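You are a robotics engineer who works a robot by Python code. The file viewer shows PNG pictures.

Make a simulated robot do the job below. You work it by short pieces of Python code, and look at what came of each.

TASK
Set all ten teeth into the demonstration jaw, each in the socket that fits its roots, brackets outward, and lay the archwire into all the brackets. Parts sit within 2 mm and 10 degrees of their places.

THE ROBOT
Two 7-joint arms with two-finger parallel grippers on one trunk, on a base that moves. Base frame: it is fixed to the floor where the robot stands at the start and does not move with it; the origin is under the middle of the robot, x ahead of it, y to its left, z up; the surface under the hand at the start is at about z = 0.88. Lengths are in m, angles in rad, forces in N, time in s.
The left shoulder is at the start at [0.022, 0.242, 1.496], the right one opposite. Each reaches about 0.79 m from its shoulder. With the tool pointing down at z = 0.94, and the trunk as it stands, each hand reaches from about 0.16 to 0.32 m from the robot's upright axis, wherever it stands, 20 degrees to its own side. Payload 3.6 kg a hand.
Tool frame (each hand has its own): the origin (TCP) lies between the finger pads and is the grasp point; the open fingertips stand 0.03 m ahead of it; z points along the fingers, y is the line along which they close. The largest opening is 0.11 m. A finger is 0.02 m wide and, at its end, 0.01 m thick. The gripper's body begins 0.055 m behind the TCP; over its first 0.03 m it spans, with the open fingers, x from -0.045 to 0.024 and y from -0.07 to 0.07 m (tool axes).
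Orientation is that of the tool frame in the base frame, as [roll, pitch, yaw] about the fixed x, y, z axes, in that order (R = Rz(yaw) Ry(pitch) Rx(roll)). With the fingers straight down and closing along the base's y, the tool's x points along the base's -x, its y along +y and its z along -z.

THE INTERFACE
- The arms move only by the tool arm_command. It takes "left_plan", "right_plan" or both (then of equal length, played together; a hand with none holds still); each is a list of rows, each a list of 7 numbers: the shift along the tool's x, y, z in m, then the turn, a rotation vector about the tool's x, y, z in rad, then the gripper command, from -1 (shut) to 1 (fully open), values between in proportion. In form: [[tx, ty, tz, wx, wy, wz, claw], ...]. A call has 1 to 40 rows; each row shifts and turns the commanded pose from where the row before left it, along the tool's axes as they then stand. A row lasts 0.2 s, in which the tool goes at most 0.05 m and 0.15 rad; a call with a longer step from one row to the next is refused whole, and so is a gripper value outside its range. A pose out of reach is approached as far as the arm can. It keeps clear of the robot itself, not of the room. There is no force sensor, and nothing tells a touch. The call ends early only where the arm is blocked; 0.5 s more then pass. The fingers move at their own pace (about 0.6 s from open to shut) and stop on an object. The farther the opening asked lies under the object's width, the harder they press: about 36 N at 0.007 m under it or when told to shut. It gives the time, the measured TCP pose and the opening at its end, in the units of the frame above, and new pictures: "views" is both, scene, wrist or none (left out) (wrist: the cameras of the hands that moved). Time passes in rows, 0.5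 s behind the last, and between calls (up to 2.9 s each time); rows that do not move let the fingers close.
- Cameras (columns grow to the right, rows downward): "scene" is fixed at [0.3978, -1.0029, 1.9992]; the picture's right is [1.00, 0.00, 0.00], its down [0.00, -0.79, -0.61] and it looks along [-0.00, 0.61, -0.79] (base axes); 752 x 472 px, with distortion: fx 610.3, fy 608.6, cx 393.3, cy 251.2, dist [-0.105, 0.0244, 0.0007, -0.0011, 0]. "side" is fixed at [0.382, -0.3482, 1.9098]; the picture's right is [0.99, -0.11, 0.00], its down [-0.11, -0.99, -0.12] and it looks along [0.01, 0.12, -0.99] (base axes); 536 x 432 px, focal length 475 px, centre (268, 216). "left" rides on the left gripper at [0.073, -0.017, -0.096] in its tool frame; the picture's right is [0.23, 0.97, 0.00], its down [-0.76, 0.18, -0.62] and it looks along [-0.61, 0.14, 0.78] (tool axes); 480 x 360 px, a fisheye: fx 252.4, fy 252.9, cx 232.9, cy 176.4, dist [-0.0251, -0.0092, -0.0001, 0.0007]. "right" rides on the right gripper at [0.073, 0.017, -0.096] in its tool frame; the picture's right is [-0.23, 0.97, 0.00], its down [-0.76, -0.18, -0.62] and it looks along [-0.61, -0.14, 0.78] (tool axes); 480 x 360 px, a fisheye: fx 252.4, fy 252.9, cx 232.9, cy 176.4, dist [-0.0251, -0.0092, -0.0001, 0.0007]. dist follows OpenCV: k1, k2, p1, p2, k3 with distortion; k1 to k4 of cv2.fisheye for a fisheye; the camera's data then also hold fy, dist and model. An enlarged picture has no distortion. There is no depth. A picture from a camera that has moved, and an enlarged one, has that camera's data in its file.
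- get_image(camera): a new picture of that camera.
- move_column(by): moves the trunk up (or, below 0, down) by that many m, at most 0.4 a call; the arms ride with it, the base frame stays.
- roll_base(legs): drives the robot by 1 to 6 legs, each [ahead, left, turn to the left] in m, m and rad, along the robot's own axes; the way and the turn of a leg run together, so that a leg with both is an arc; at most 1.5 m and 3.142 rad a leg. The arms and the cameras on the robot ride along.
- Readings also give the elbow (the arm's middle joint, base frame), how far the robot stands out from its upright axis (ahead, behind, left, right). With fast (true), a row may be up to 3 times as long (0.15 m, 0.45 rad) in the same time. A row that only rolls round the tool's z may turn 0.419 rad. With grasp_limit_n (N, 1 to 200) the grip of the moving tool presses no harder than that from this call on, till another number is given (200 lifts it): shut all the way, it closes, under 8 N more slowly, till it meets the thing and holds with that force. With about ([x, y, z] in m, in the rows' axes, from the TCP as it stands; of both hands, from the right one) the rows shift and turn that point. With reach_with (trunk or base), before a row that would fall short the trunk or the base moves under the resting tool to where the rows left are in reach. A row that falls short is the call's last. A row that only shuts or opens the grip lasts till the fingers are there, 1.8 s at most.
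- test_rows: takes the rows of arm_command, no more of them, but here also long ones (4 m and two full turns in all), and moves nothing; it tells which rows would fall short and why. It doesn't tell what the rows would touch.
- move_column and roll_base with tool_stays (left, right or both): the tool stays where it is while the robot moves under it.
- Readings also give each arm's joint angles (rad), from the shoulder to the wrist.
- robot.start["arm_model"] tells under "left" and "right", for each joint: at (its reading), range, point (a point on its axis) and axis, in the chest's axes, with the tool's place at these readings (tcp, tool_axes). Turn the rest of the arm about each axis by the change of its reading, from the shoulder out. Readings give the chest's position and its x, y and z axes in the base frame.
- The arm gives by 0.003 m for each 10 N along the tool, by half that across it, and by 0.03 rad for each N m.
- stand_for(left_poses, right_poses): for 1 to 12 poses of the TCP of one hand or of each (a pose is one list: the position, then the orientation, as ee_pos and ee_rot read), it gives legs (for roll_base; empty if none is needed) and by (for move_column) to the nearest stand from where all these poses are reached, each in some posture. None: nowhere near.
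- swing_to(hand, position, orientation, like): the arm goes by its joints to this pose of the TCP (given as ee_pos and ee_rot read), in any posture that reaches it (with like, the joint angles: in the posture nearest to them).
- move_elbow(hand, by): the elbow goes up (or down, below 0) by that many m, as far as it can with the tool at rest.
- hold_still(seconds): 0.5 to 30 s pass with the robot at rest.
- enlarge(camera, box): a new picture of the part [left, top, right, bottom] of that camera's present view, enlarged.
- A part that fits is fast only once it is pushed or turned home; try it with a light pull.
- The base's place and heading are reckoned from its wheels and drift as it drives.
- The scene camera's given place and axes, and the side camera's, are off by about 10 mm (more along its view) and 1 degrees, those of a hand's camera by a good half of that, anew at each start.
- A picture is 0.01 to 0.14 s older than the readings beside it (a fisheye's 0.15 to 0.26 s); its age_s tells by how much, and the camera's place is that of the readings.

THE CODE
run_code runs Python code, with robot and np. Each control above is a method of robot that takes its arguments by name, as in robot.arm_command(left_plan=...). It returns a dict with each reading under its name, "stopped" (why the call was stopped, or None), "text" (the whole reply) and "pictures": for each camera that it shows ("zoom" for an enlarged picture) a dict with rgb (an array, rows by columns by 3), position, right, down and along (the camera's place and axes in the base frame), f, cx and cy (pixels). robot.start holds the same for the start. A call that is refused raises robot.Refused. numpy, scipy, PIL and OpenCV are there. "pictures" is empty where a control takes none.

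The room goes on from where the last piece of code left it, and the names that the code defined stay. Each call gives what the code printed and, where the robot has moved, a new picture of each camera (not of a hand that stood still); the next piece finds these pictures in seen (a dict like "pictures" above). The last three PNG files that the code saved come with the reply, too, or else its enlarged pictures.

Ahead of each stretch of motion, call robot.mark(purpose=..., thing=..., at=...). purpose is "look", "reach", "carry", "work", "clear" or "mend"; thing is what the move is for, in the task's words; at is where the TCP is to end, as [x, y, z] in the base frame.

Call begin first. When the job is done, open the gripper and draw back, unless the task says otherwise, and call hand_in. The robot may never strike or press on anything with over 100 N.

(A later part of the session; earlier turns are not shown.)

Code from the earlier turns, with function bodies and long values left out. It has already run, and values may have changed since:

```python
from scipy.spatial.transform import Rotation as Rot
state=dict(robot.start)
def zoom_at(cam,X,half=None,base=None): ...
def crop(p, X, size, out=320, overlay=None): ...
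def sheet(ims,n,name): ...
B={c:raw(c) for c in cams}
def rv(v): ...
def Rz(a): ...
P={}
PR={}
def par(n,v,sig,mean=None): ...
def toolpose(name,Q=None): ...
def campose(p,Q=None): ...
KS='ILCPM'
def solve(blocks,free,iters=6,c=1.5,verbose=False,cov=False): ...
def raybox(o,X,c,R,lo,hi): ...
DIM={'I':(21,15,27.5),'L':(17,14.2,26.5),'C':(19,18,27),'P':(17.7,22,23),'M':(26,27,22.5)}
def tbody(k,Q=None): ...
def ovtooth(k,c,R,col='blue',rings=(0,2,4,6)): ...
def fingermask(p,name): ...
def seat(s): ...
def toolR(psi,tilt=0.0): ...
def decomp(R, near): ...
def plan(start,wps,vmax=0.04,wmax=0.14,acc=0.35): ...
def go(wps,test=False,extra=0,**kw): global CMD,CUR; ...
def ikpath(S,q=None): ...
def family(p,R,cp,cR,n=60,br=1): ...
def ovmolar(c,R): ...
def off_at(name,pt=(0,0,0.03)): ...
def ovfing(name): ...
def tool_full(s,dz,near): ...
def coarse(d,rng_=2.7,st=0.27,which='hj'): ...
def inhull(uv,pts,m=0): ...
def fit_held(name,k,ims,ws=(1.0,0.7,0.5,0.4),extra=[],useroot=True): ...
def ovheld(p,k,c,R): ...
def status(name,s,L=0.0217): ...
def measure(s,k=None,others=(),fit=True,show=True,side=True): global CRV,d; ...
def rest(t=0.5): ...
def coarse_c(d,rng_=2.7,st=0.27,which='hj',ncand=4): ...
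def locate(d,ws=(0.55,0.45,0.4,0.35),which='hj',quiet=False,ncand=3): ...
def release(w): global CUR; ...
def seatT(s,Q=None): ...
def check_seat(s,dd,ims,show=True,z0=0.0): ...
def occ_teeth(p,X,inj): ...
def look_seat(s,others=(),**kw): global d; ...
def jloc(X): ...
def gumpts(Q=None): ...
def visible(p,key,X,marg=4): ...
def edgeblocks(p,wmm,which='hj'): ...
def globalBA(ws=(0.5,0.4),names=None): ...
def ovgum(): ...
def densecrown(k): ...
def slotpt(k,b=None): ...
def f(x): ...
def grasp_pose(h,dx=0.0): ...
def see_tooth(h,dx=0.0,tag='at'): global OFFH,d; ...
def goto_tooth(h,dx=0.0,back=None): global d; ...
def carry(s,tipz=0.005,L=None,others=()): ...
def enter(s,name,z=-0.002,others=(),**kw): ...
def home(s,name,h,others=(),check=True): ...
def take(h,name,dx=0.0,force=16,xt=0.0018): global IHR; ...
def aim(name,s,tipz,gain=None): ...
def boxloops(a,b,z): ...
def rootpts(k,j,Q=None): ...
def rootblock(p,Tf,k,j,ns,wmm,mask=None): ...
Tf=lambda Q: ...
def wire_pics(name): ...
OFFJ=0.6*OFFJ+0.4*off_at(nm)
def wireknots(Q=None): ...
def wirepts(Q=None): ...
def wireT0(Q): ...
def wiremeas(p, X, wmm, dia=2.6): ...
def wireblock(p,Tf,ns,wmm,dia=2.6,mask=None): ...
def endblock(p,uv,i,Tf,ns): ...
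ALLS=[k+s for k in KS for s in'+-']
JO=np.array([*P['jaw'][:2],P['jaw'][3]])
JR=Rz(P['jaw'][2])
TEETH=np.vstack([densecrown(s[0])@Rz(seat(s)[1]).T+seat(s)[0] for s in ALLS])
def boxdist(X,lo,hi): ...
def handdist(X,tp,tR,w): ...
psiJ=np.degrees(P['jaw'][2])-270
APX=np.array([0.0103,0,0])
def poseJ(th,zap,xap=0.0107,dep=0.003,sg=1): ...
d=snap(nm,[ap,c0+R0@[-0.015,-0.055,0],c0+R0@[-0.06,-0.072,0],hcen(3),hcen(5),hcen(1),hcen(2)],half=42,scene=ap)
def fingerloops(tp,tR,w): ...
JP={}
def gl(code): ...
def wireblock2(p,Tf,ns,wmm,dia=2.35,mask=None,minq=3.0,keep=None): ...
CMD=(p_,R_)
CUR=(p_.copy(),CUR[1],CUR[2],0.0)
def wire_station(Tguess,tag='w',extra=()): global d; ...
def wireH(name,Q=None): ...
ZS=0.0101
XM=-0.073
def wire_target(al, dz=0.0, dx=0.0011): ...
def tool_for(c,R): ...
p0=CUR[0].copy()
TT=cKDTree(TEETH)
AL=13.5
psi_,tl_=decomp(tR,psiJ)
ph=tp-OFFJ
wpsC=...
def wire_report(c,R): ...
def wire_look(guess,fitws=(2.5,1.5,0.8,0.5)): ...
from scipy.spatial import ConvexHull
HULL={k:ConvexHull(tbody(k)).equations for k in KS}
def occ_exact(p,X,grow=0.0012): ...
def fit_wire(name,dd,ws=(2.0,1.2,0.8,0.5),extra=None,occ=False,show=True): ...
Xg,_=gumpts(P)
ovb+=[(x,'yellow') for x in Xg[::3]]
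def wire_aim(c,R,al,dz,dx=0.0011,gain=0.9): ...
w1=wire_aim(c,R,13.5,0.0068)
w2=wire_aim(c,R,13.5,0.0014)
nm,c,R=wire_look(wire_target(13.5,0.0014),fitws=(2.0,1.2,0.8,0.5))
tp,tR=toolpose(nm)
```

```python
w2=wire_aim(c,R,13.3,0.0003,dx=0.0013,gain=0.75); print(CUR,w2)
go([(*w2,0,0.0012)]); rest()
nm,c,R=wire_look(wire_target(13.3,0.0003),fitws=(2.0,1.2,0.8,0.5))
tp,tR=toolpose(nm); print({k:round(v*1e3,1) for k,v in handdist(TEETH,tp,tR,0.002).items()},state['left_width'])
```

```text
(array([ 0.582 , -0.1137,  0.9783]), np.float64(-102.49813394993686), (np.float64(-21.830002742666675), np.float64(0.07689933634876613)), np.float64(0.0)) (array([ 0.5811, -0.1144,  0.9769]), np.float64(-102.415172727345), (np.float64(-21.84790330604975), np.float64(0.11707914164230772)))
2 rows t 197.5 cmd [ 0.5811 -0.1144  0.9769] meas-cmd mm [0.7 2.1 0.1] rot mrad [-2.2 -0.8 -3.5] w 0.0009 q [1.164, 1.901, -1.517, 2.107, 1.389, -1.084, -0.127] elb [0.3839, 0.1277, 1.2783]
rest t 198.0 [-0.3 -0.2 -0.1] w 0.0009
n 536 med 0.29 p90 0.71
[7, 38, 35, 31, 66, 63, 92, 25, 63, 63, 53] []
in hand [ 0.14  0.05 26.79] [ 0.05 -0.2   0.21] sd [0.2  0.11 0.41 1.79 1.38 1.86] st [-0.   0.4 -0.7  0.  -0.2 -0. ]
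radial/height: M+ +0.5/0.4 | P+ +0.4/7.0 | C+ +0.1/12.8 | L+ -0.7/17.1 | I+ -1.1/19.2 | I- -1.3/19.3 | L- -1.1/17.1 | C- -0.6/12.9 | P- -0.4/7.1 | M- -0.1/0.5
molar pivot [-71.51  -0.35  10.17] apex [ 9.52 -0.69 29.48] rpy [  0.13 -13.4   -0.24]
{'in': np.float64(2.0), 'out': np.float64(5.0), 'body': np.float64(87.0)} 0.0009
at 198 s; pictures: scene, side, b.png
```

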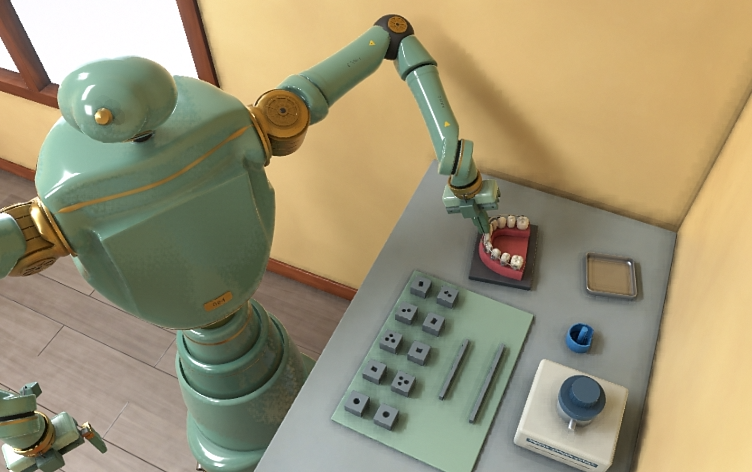

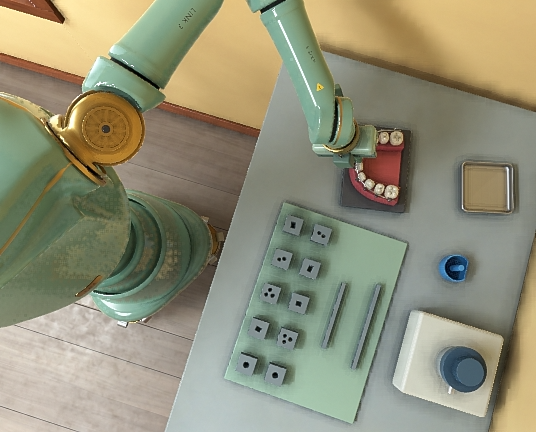

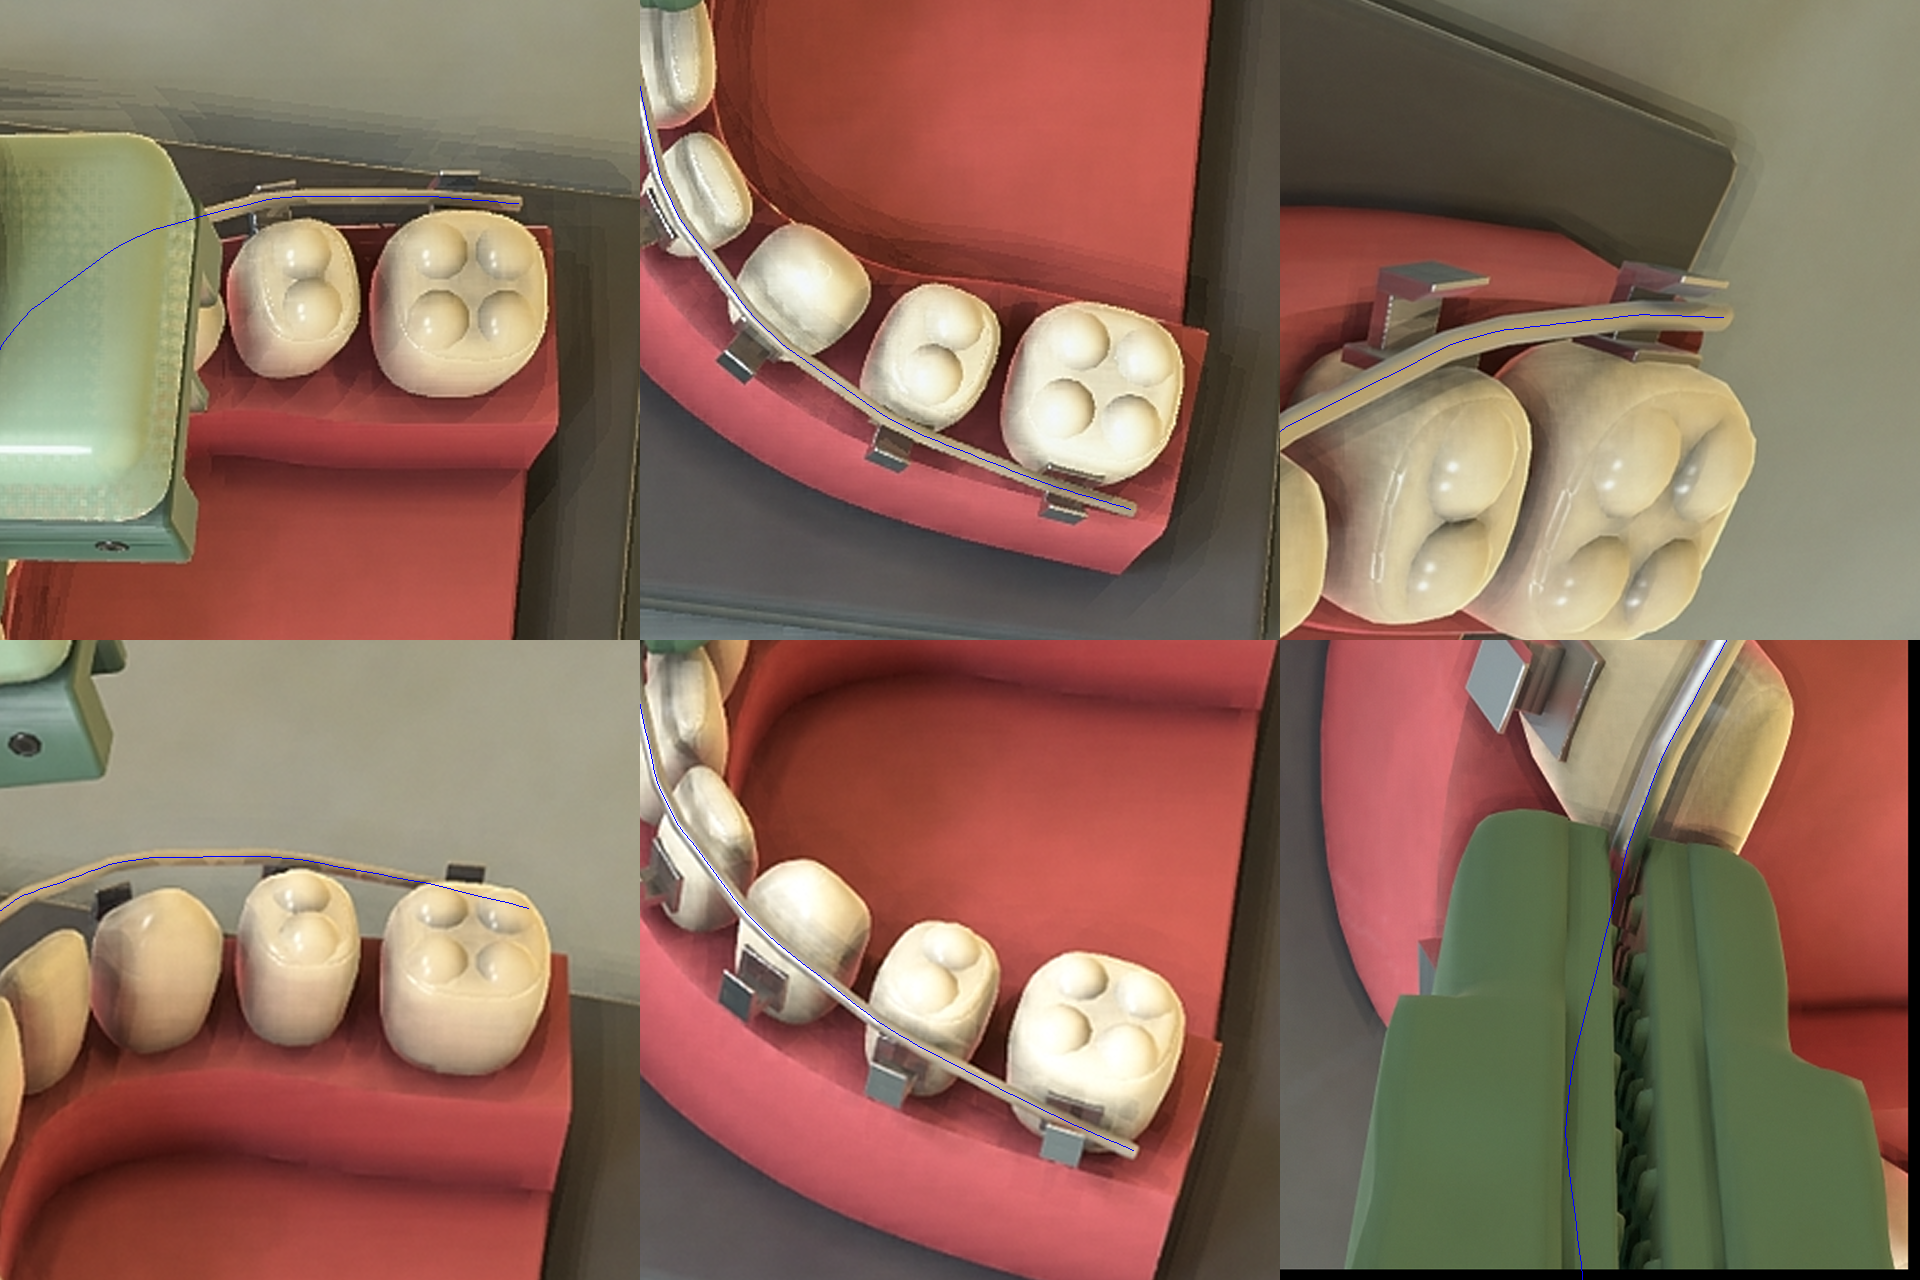

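```python
robot.mark(purpose='clear',thing='archwire',at=(CUR[0]+[-0.04,0.01,0.1]).round(4).tolist())
release(0.014); rest()
par('ws',[0.00045,0,ZS,0,0,0],[.002,.002,.004,.03,.05,.02])
def wireS(Q=None):
    Q=P if Q is None else Q
    q=Q['ws']; return JO+JR@q[:3],JR@rv(q[3:])
def wire_final(ws=(2.5,1.5,0.8,0.5),hand=True):
    nm=wire_station(wireS()); ims=d['fix']
    for wmm in ws:
        bl=[wireblock2(p,wireS,['ws'],wmm,mask=lambda X,p=p:fingermask(p,nm)(X)|occ_exact(p,X)) for p in ims]
        sd=solve(bl,['ws'],iters=3,verbose=wmm==ws[-1],cov=True)
    print([len(f(P)) for f,_ in bl],(sd['ws']*1e3).round(2)); c,R=wireS(); wire_report(c,R); return nm,c,R
nm,c,R=wire_final()
sheet([crop(d['fix'][4],c+R@[-0.05,-0.05,0],0.1,640),crop(d['fix'][6],c+R@[-0.04,0.05,0],0.1,640),crop(d['z'][2],c+R@[-0.06,-0.072,0],0.06,640),
       crop(d['z'][1],c+R@[-0.012,-0.052,0],0.06,640),crop(d['fix'][3],c+R@[-0.03,0.04,0],0.11,640),crop(d['z'][0],c+R@APX,0.05,640)],3,'b.png')
```

```text
released t 198.6 w 0.014 None
rest t 199.1 [0. 0. 0.] w 0.014
n 367 med 0.25 p90 0.73
[27, 46, 61, 60, 20, 40, 60, 53] [0.03 0.16 0.11 0.8  2.24 2.29]
radial/height: M+ +0.5/-1.1 | P+ +0.4/-1.1 | C+ +0.5/-1.0 | L+ +0.5/-1.0 | I+ +0.5/-1.0 | I- +0.4/-1.0 | L- +0.1/-1.0 | C- -0.1/-1.0 | P- -0.3/-1.1 | M- -0.2/-1.1
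molar pivot [-72.08  -0.34   8.98] apex [11.22 -0.4   9.13] rpy [ 0.   -0.11 -0.04]
at 199 s; pictures: scene, left, side, b.png
```

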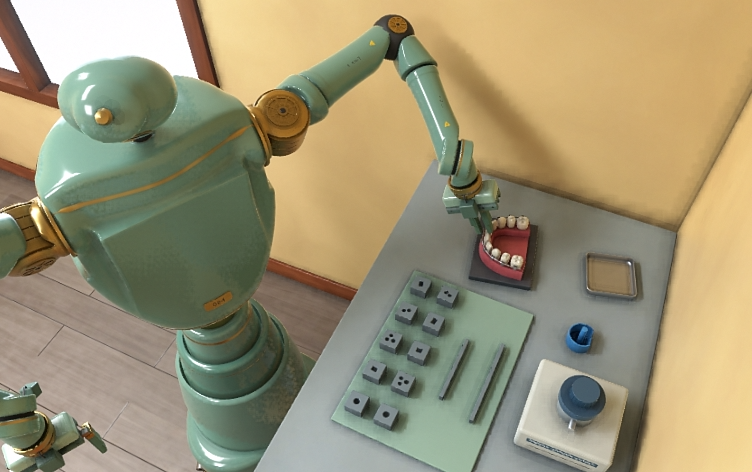

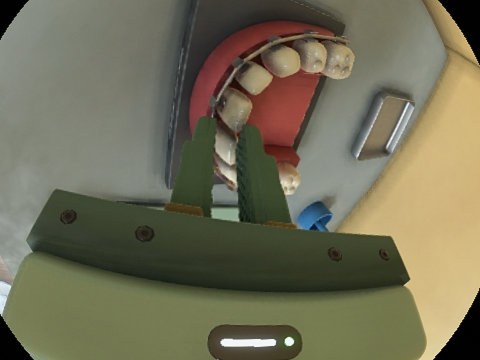

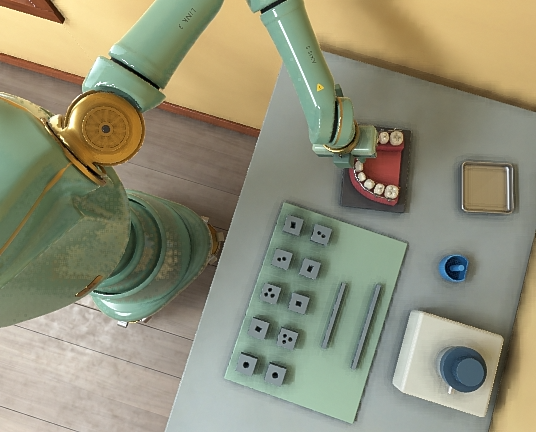

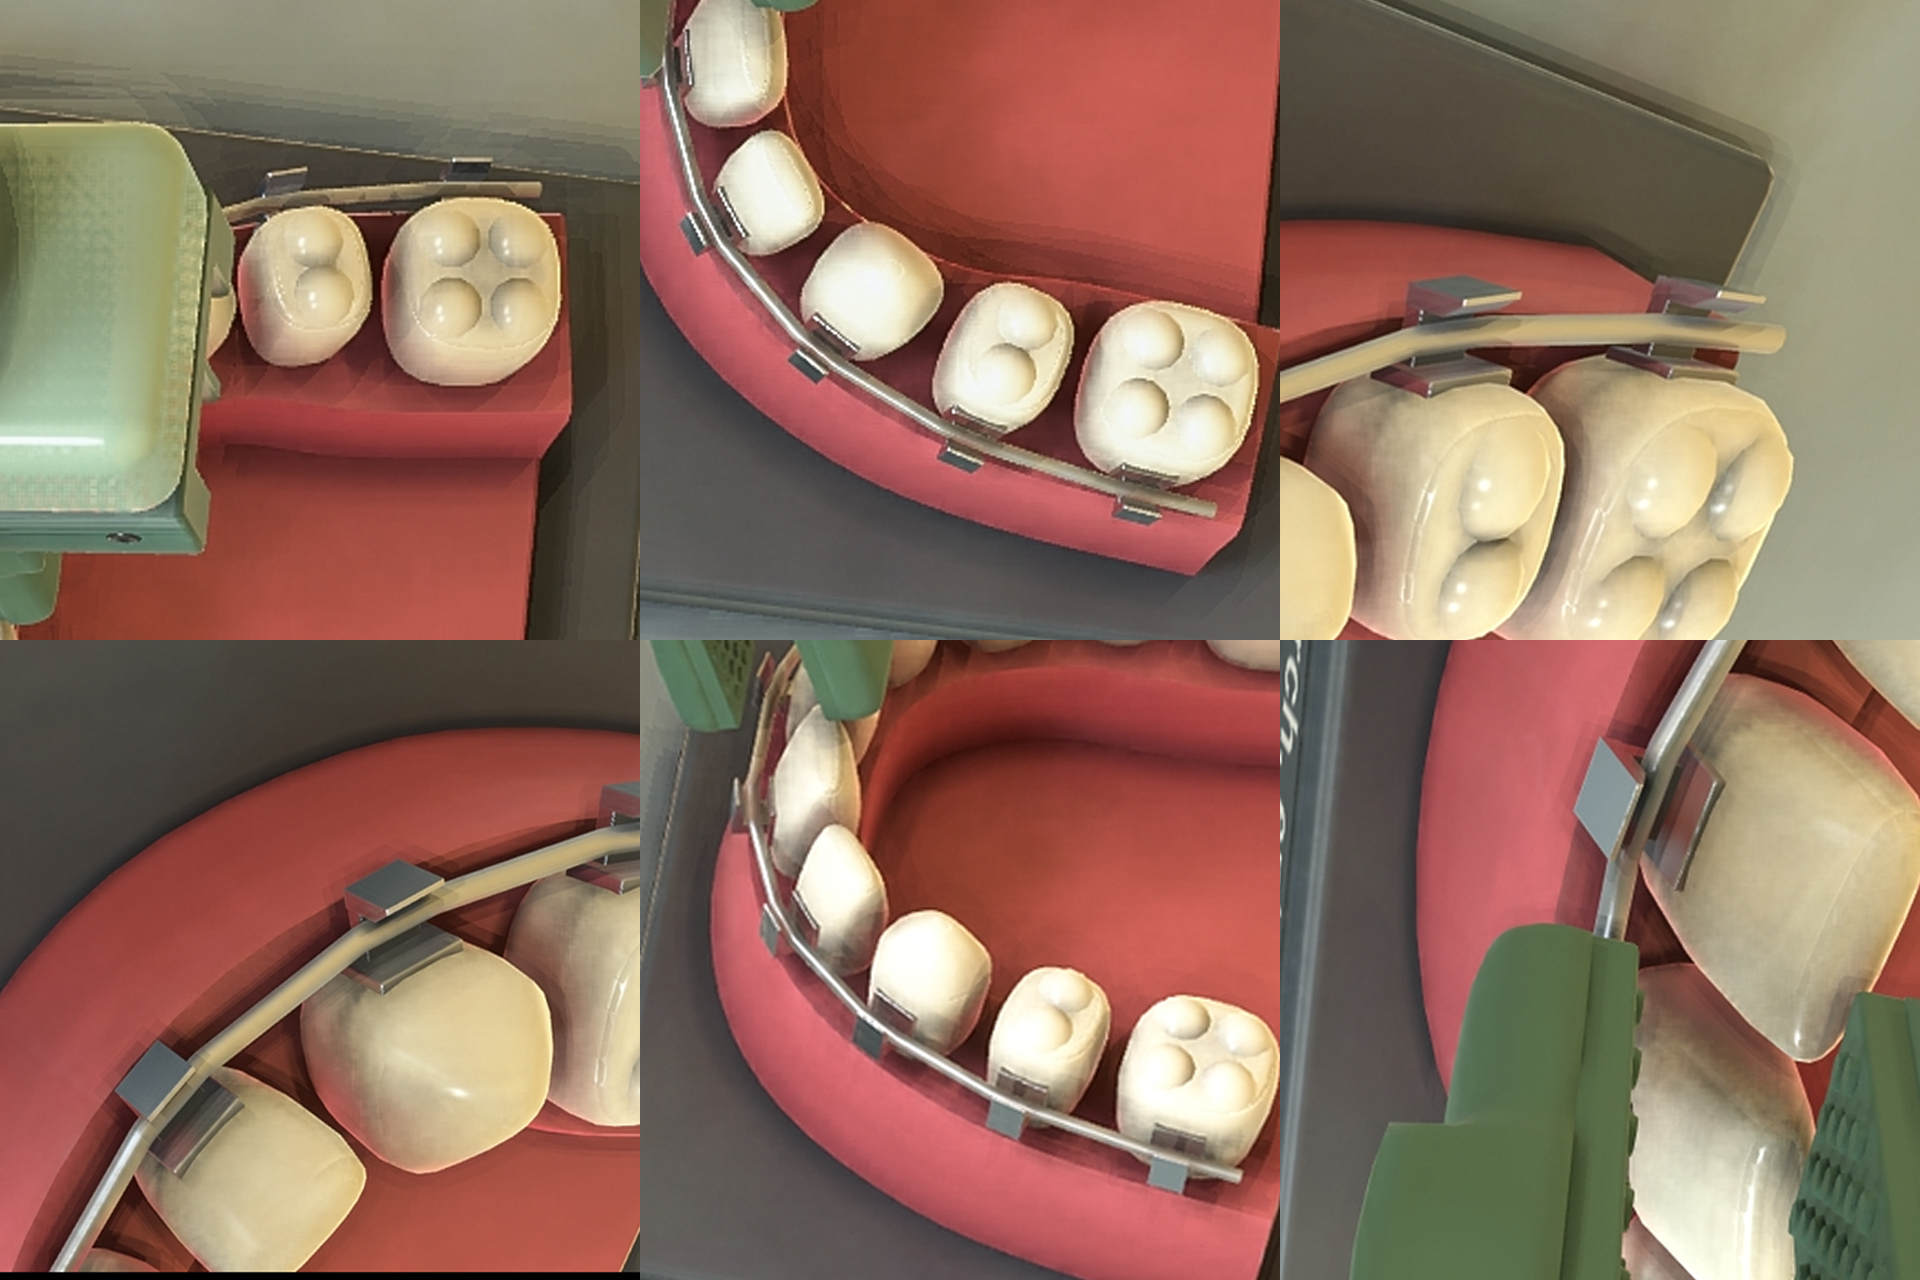

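```python
p0=CUR[0].copy(); tR=CMD[1]; pe=np.array([0.50,-0.19,1.08])
wpsR=[(p0+[0,0,0.012]-tR[:,2]*0.012,CUR[1],CUR[2],0.014,0.012,0.008),(p0+[-0.02,0,0.065],CUR[1],CUR[2],0.05,0.025,0.02),(pe,CUR[1],(-10,0),0.10,0.035)]
S=plan(CUR,wpsR); res=ikpath(S); OFF=toolpose(nm)[0]-CMD[0]
cl=[min(handdist(TEETH,s[:3]+OFF,toolR(s[3],(s[4],s[5])),s[6]).values())*1e3 for s in S]; print(np.round(cl,1),res[-1][0].round(2),max(r_[1] for r_ in res))
assert min(cl)>2 and max(r_[0][3] for r_ in res)<2.45
robot.mark(purpose='clear',thing='archwire',at=pe.tolist())
go(wpsR); rest()
nm,c,R=wire_final(ws=(1.0,0.8,0.5))
for s in ALLS:
    ctr=seat(s)[0]+[0,0,0.012]; JP[s]=[]
    for cam in('scene','side'):
        z=zoom_at(cam,ctr,base=B[cam]); z['sst']=nm; JP[s].append(z)
    check_seat(s,d,JP[s],show=False)
zz=[zoom_at(cam,JO+JR@[-0.035,0,0.01],half=h,base=B[cam]) for cam,h in(('side',56),('scene',64))]
sheet([crop(p,JO+JR@[-0.035,0,0.01],0.18,950) for p in zz],2,'a.png')
```

```text
[  8.9  19.7  37.1  61.7  82.8  96.  110.1 119.6 123. ] [ 1.12  1.77 -0.99  2.28  2.06 -1.78  0.26] 7.258340425088371e-06
9 rows t 201.3 cmd [ 0.5  -0.19  1.08] meas-cmd mm [0.5 1.6 1.4] rot mrad [ 1.5 -2.4 -1.1] w 0.1005 q [1.152, 1.772, -1.025, 2.285, 2.056, -1.785, 0.251] elb [0.4126, 0.1003, 1.2765]
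rest t 201.8 [0.1 0.1 0.1] w 0.1005
n 376 med 0.2 p90 0.69
[32, 59, 33, 71, 32, 53, 33, 63] [0.02 0.15 0.09 0.76 1.92 2.17]
radial/height: M+ +0.4/-1.1 | P+ +0.4/-1.1 | C+ +0.5/-1.1 | L+ +0.5/-1.1 | I+ +0.4/-1.1 | I- +0.3/-1.1 | L- +0.1/-1.1 | C- -0.1/-1.2 | P- -0.3/-1.2 | M- -0.2/-1.2
molar pivot [-72.15  -0.33   8.96] apex [11.15 -0.53  8.98] rpy [-0.03 -0.01 -0.13]
n 29 med 0.23 p90 0.63
SEAT I+ [-0.22 -0.01 -0.18] [ 0.1  0.  -0.5] sd [ 0.1  0.6  0.8 11.9  7.1 19.8] [29, 0]
n 24 med 0.24 p90 0.56
SEAT I- [-0.07  0.01 -0.08] [0.  0.2 0.6] sd [ 0.1  0.6  0.7 11.9  8.3 17.3] [24, 0]
n 37 med 0.25 p90 0.65
SEAT L+ [-0.37 -0.17 -0.35] [0.2 0.4 0.2] sd [ 0.3  0.5  0.7  9.8  5.8 22.1] [37, 0]
n 30 med 0.39 p90 0.97
SEAT L- [-0.21  0.14 -0.2 ] [ 0.2  0.2 -0.6] sd [ 0.4  0.5  0.7 11.   9.5 21. ] [30, 0]
n 102 med 0.33 p90 0.99
SEAT C+ [-0.34  0.14  0.25] [-0.1  0.3  1. ] sd [ 0.1  0.1  0.1  6.4  6.8 19.5] [56, 46]
n 109 med 0.22 p90 0.66
SEAT C- [-0.35  0.2  -0.35] [ 0.9 -0.3 -0.2] sd [ 0.1  0.1  0.1  5.3  7.6 14.5] [55, 54]
n 104 med 0.28 p90 1.06
SEAT P+ [ 0.17  0.21 -0.26] [ 0.7 -0.2 -0.8] sd [ 0.1  0.1  0.2  6.4  9.6 10.5] [57, 47]
n 119 med 0.23 p90 0.64
SEAT P- [-0.06 -0.05 -0.6 ] [-0.2  0.1 -0.1] sd [0.1 0.1 0.2 4.7 9.8 8.9] [45, 74]
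n 132 med 0.31 p90 0.74
SEAT M+ [ 0.18  0.4  -0.35] [ 0.8  0.5 -0.3] sd [0.1 0.1 0.1 6.9 9.8 9.3] [55, 77]
n 132 med 0.32 p90 0.94
SEAT M- [ 0.02 -0.52 -0.28] [-0.5 -0.4 -0.3] sd [ 0.1  0.1  0.1  6.7 10.   9.8] [55, 77]
at 202 s; pictures: scene, left, side, a.png
```

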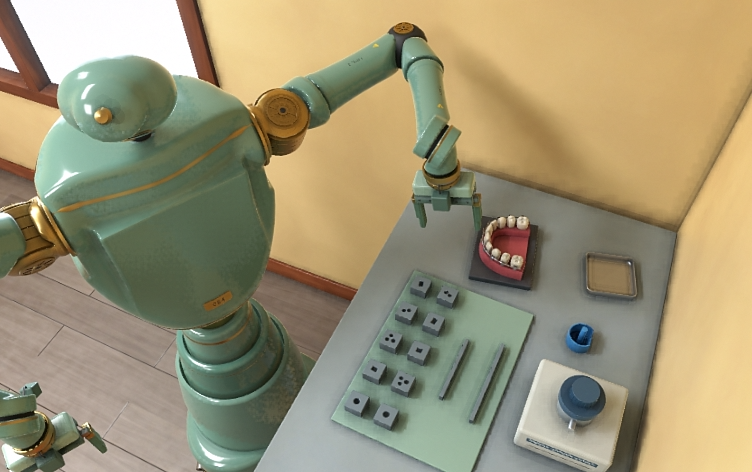

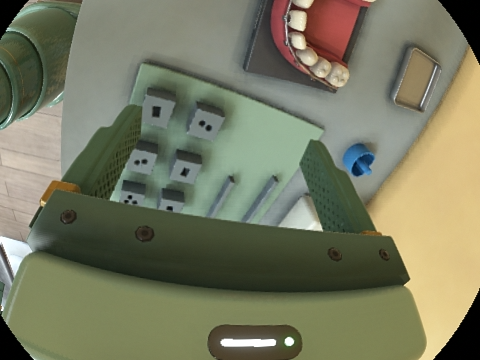

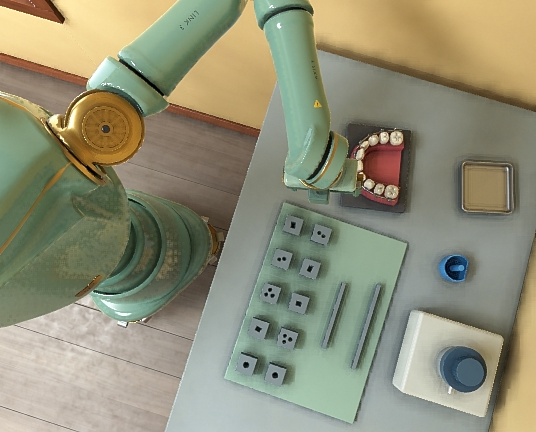

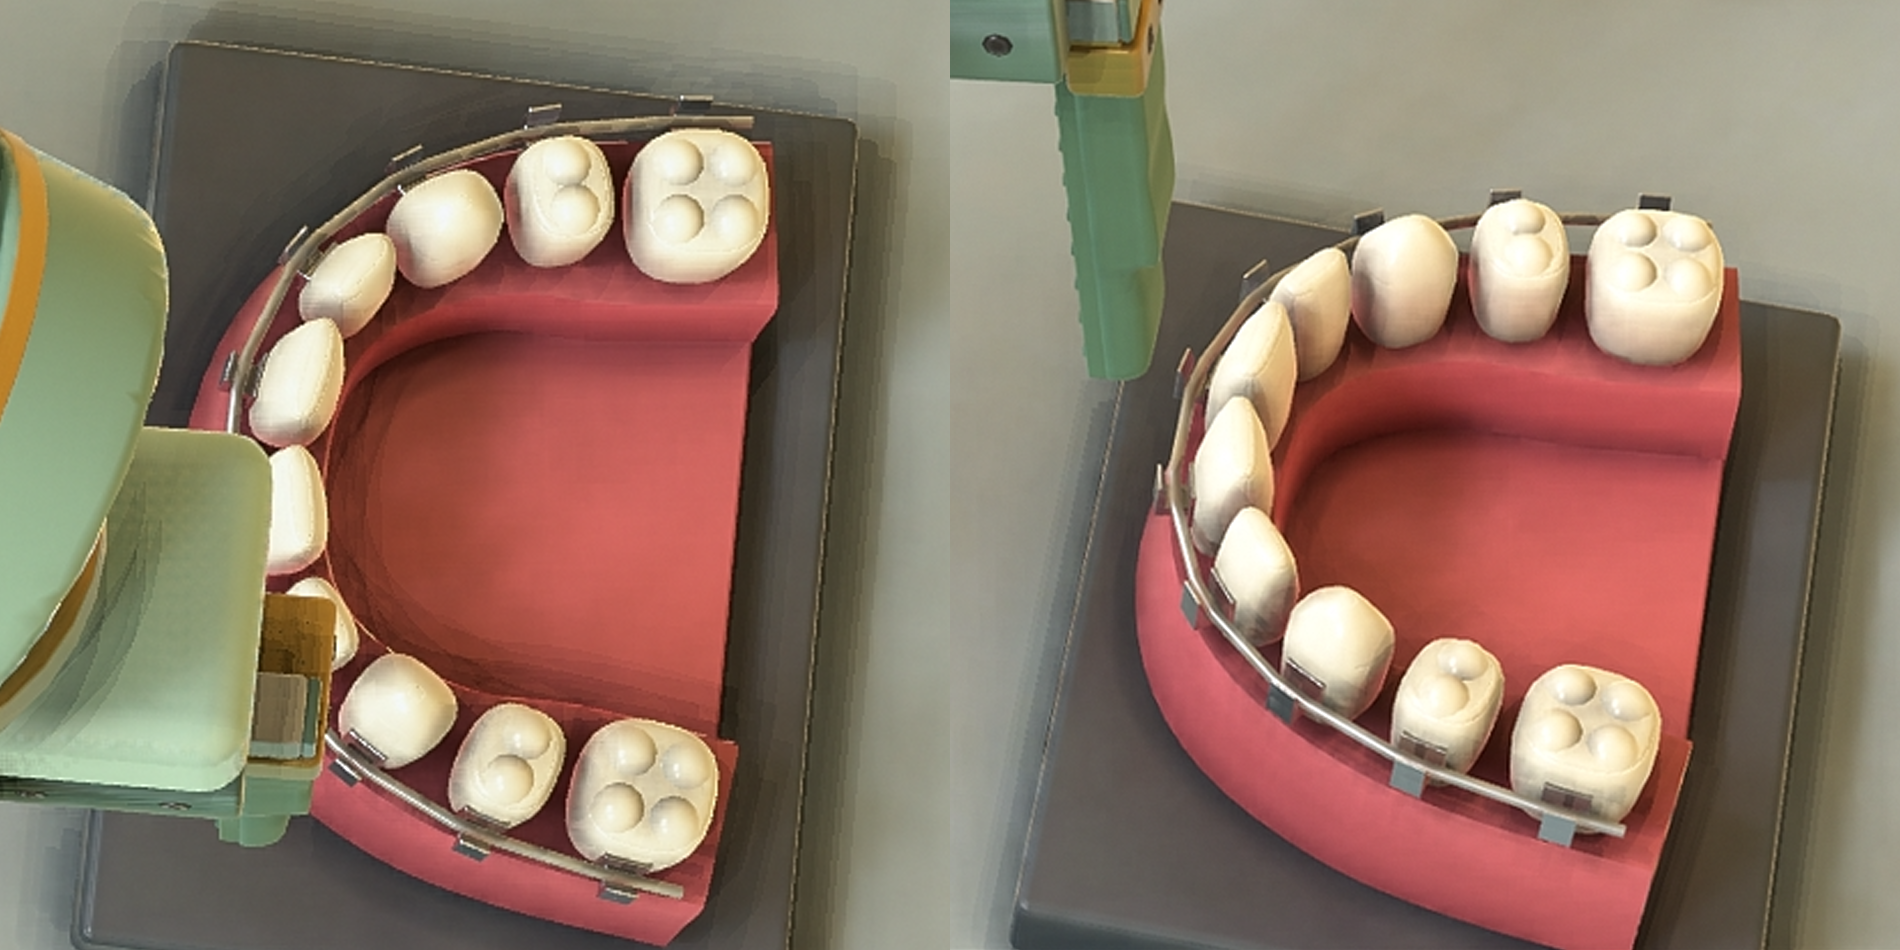

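Request:
hand_in()

```text
Handed in.
```

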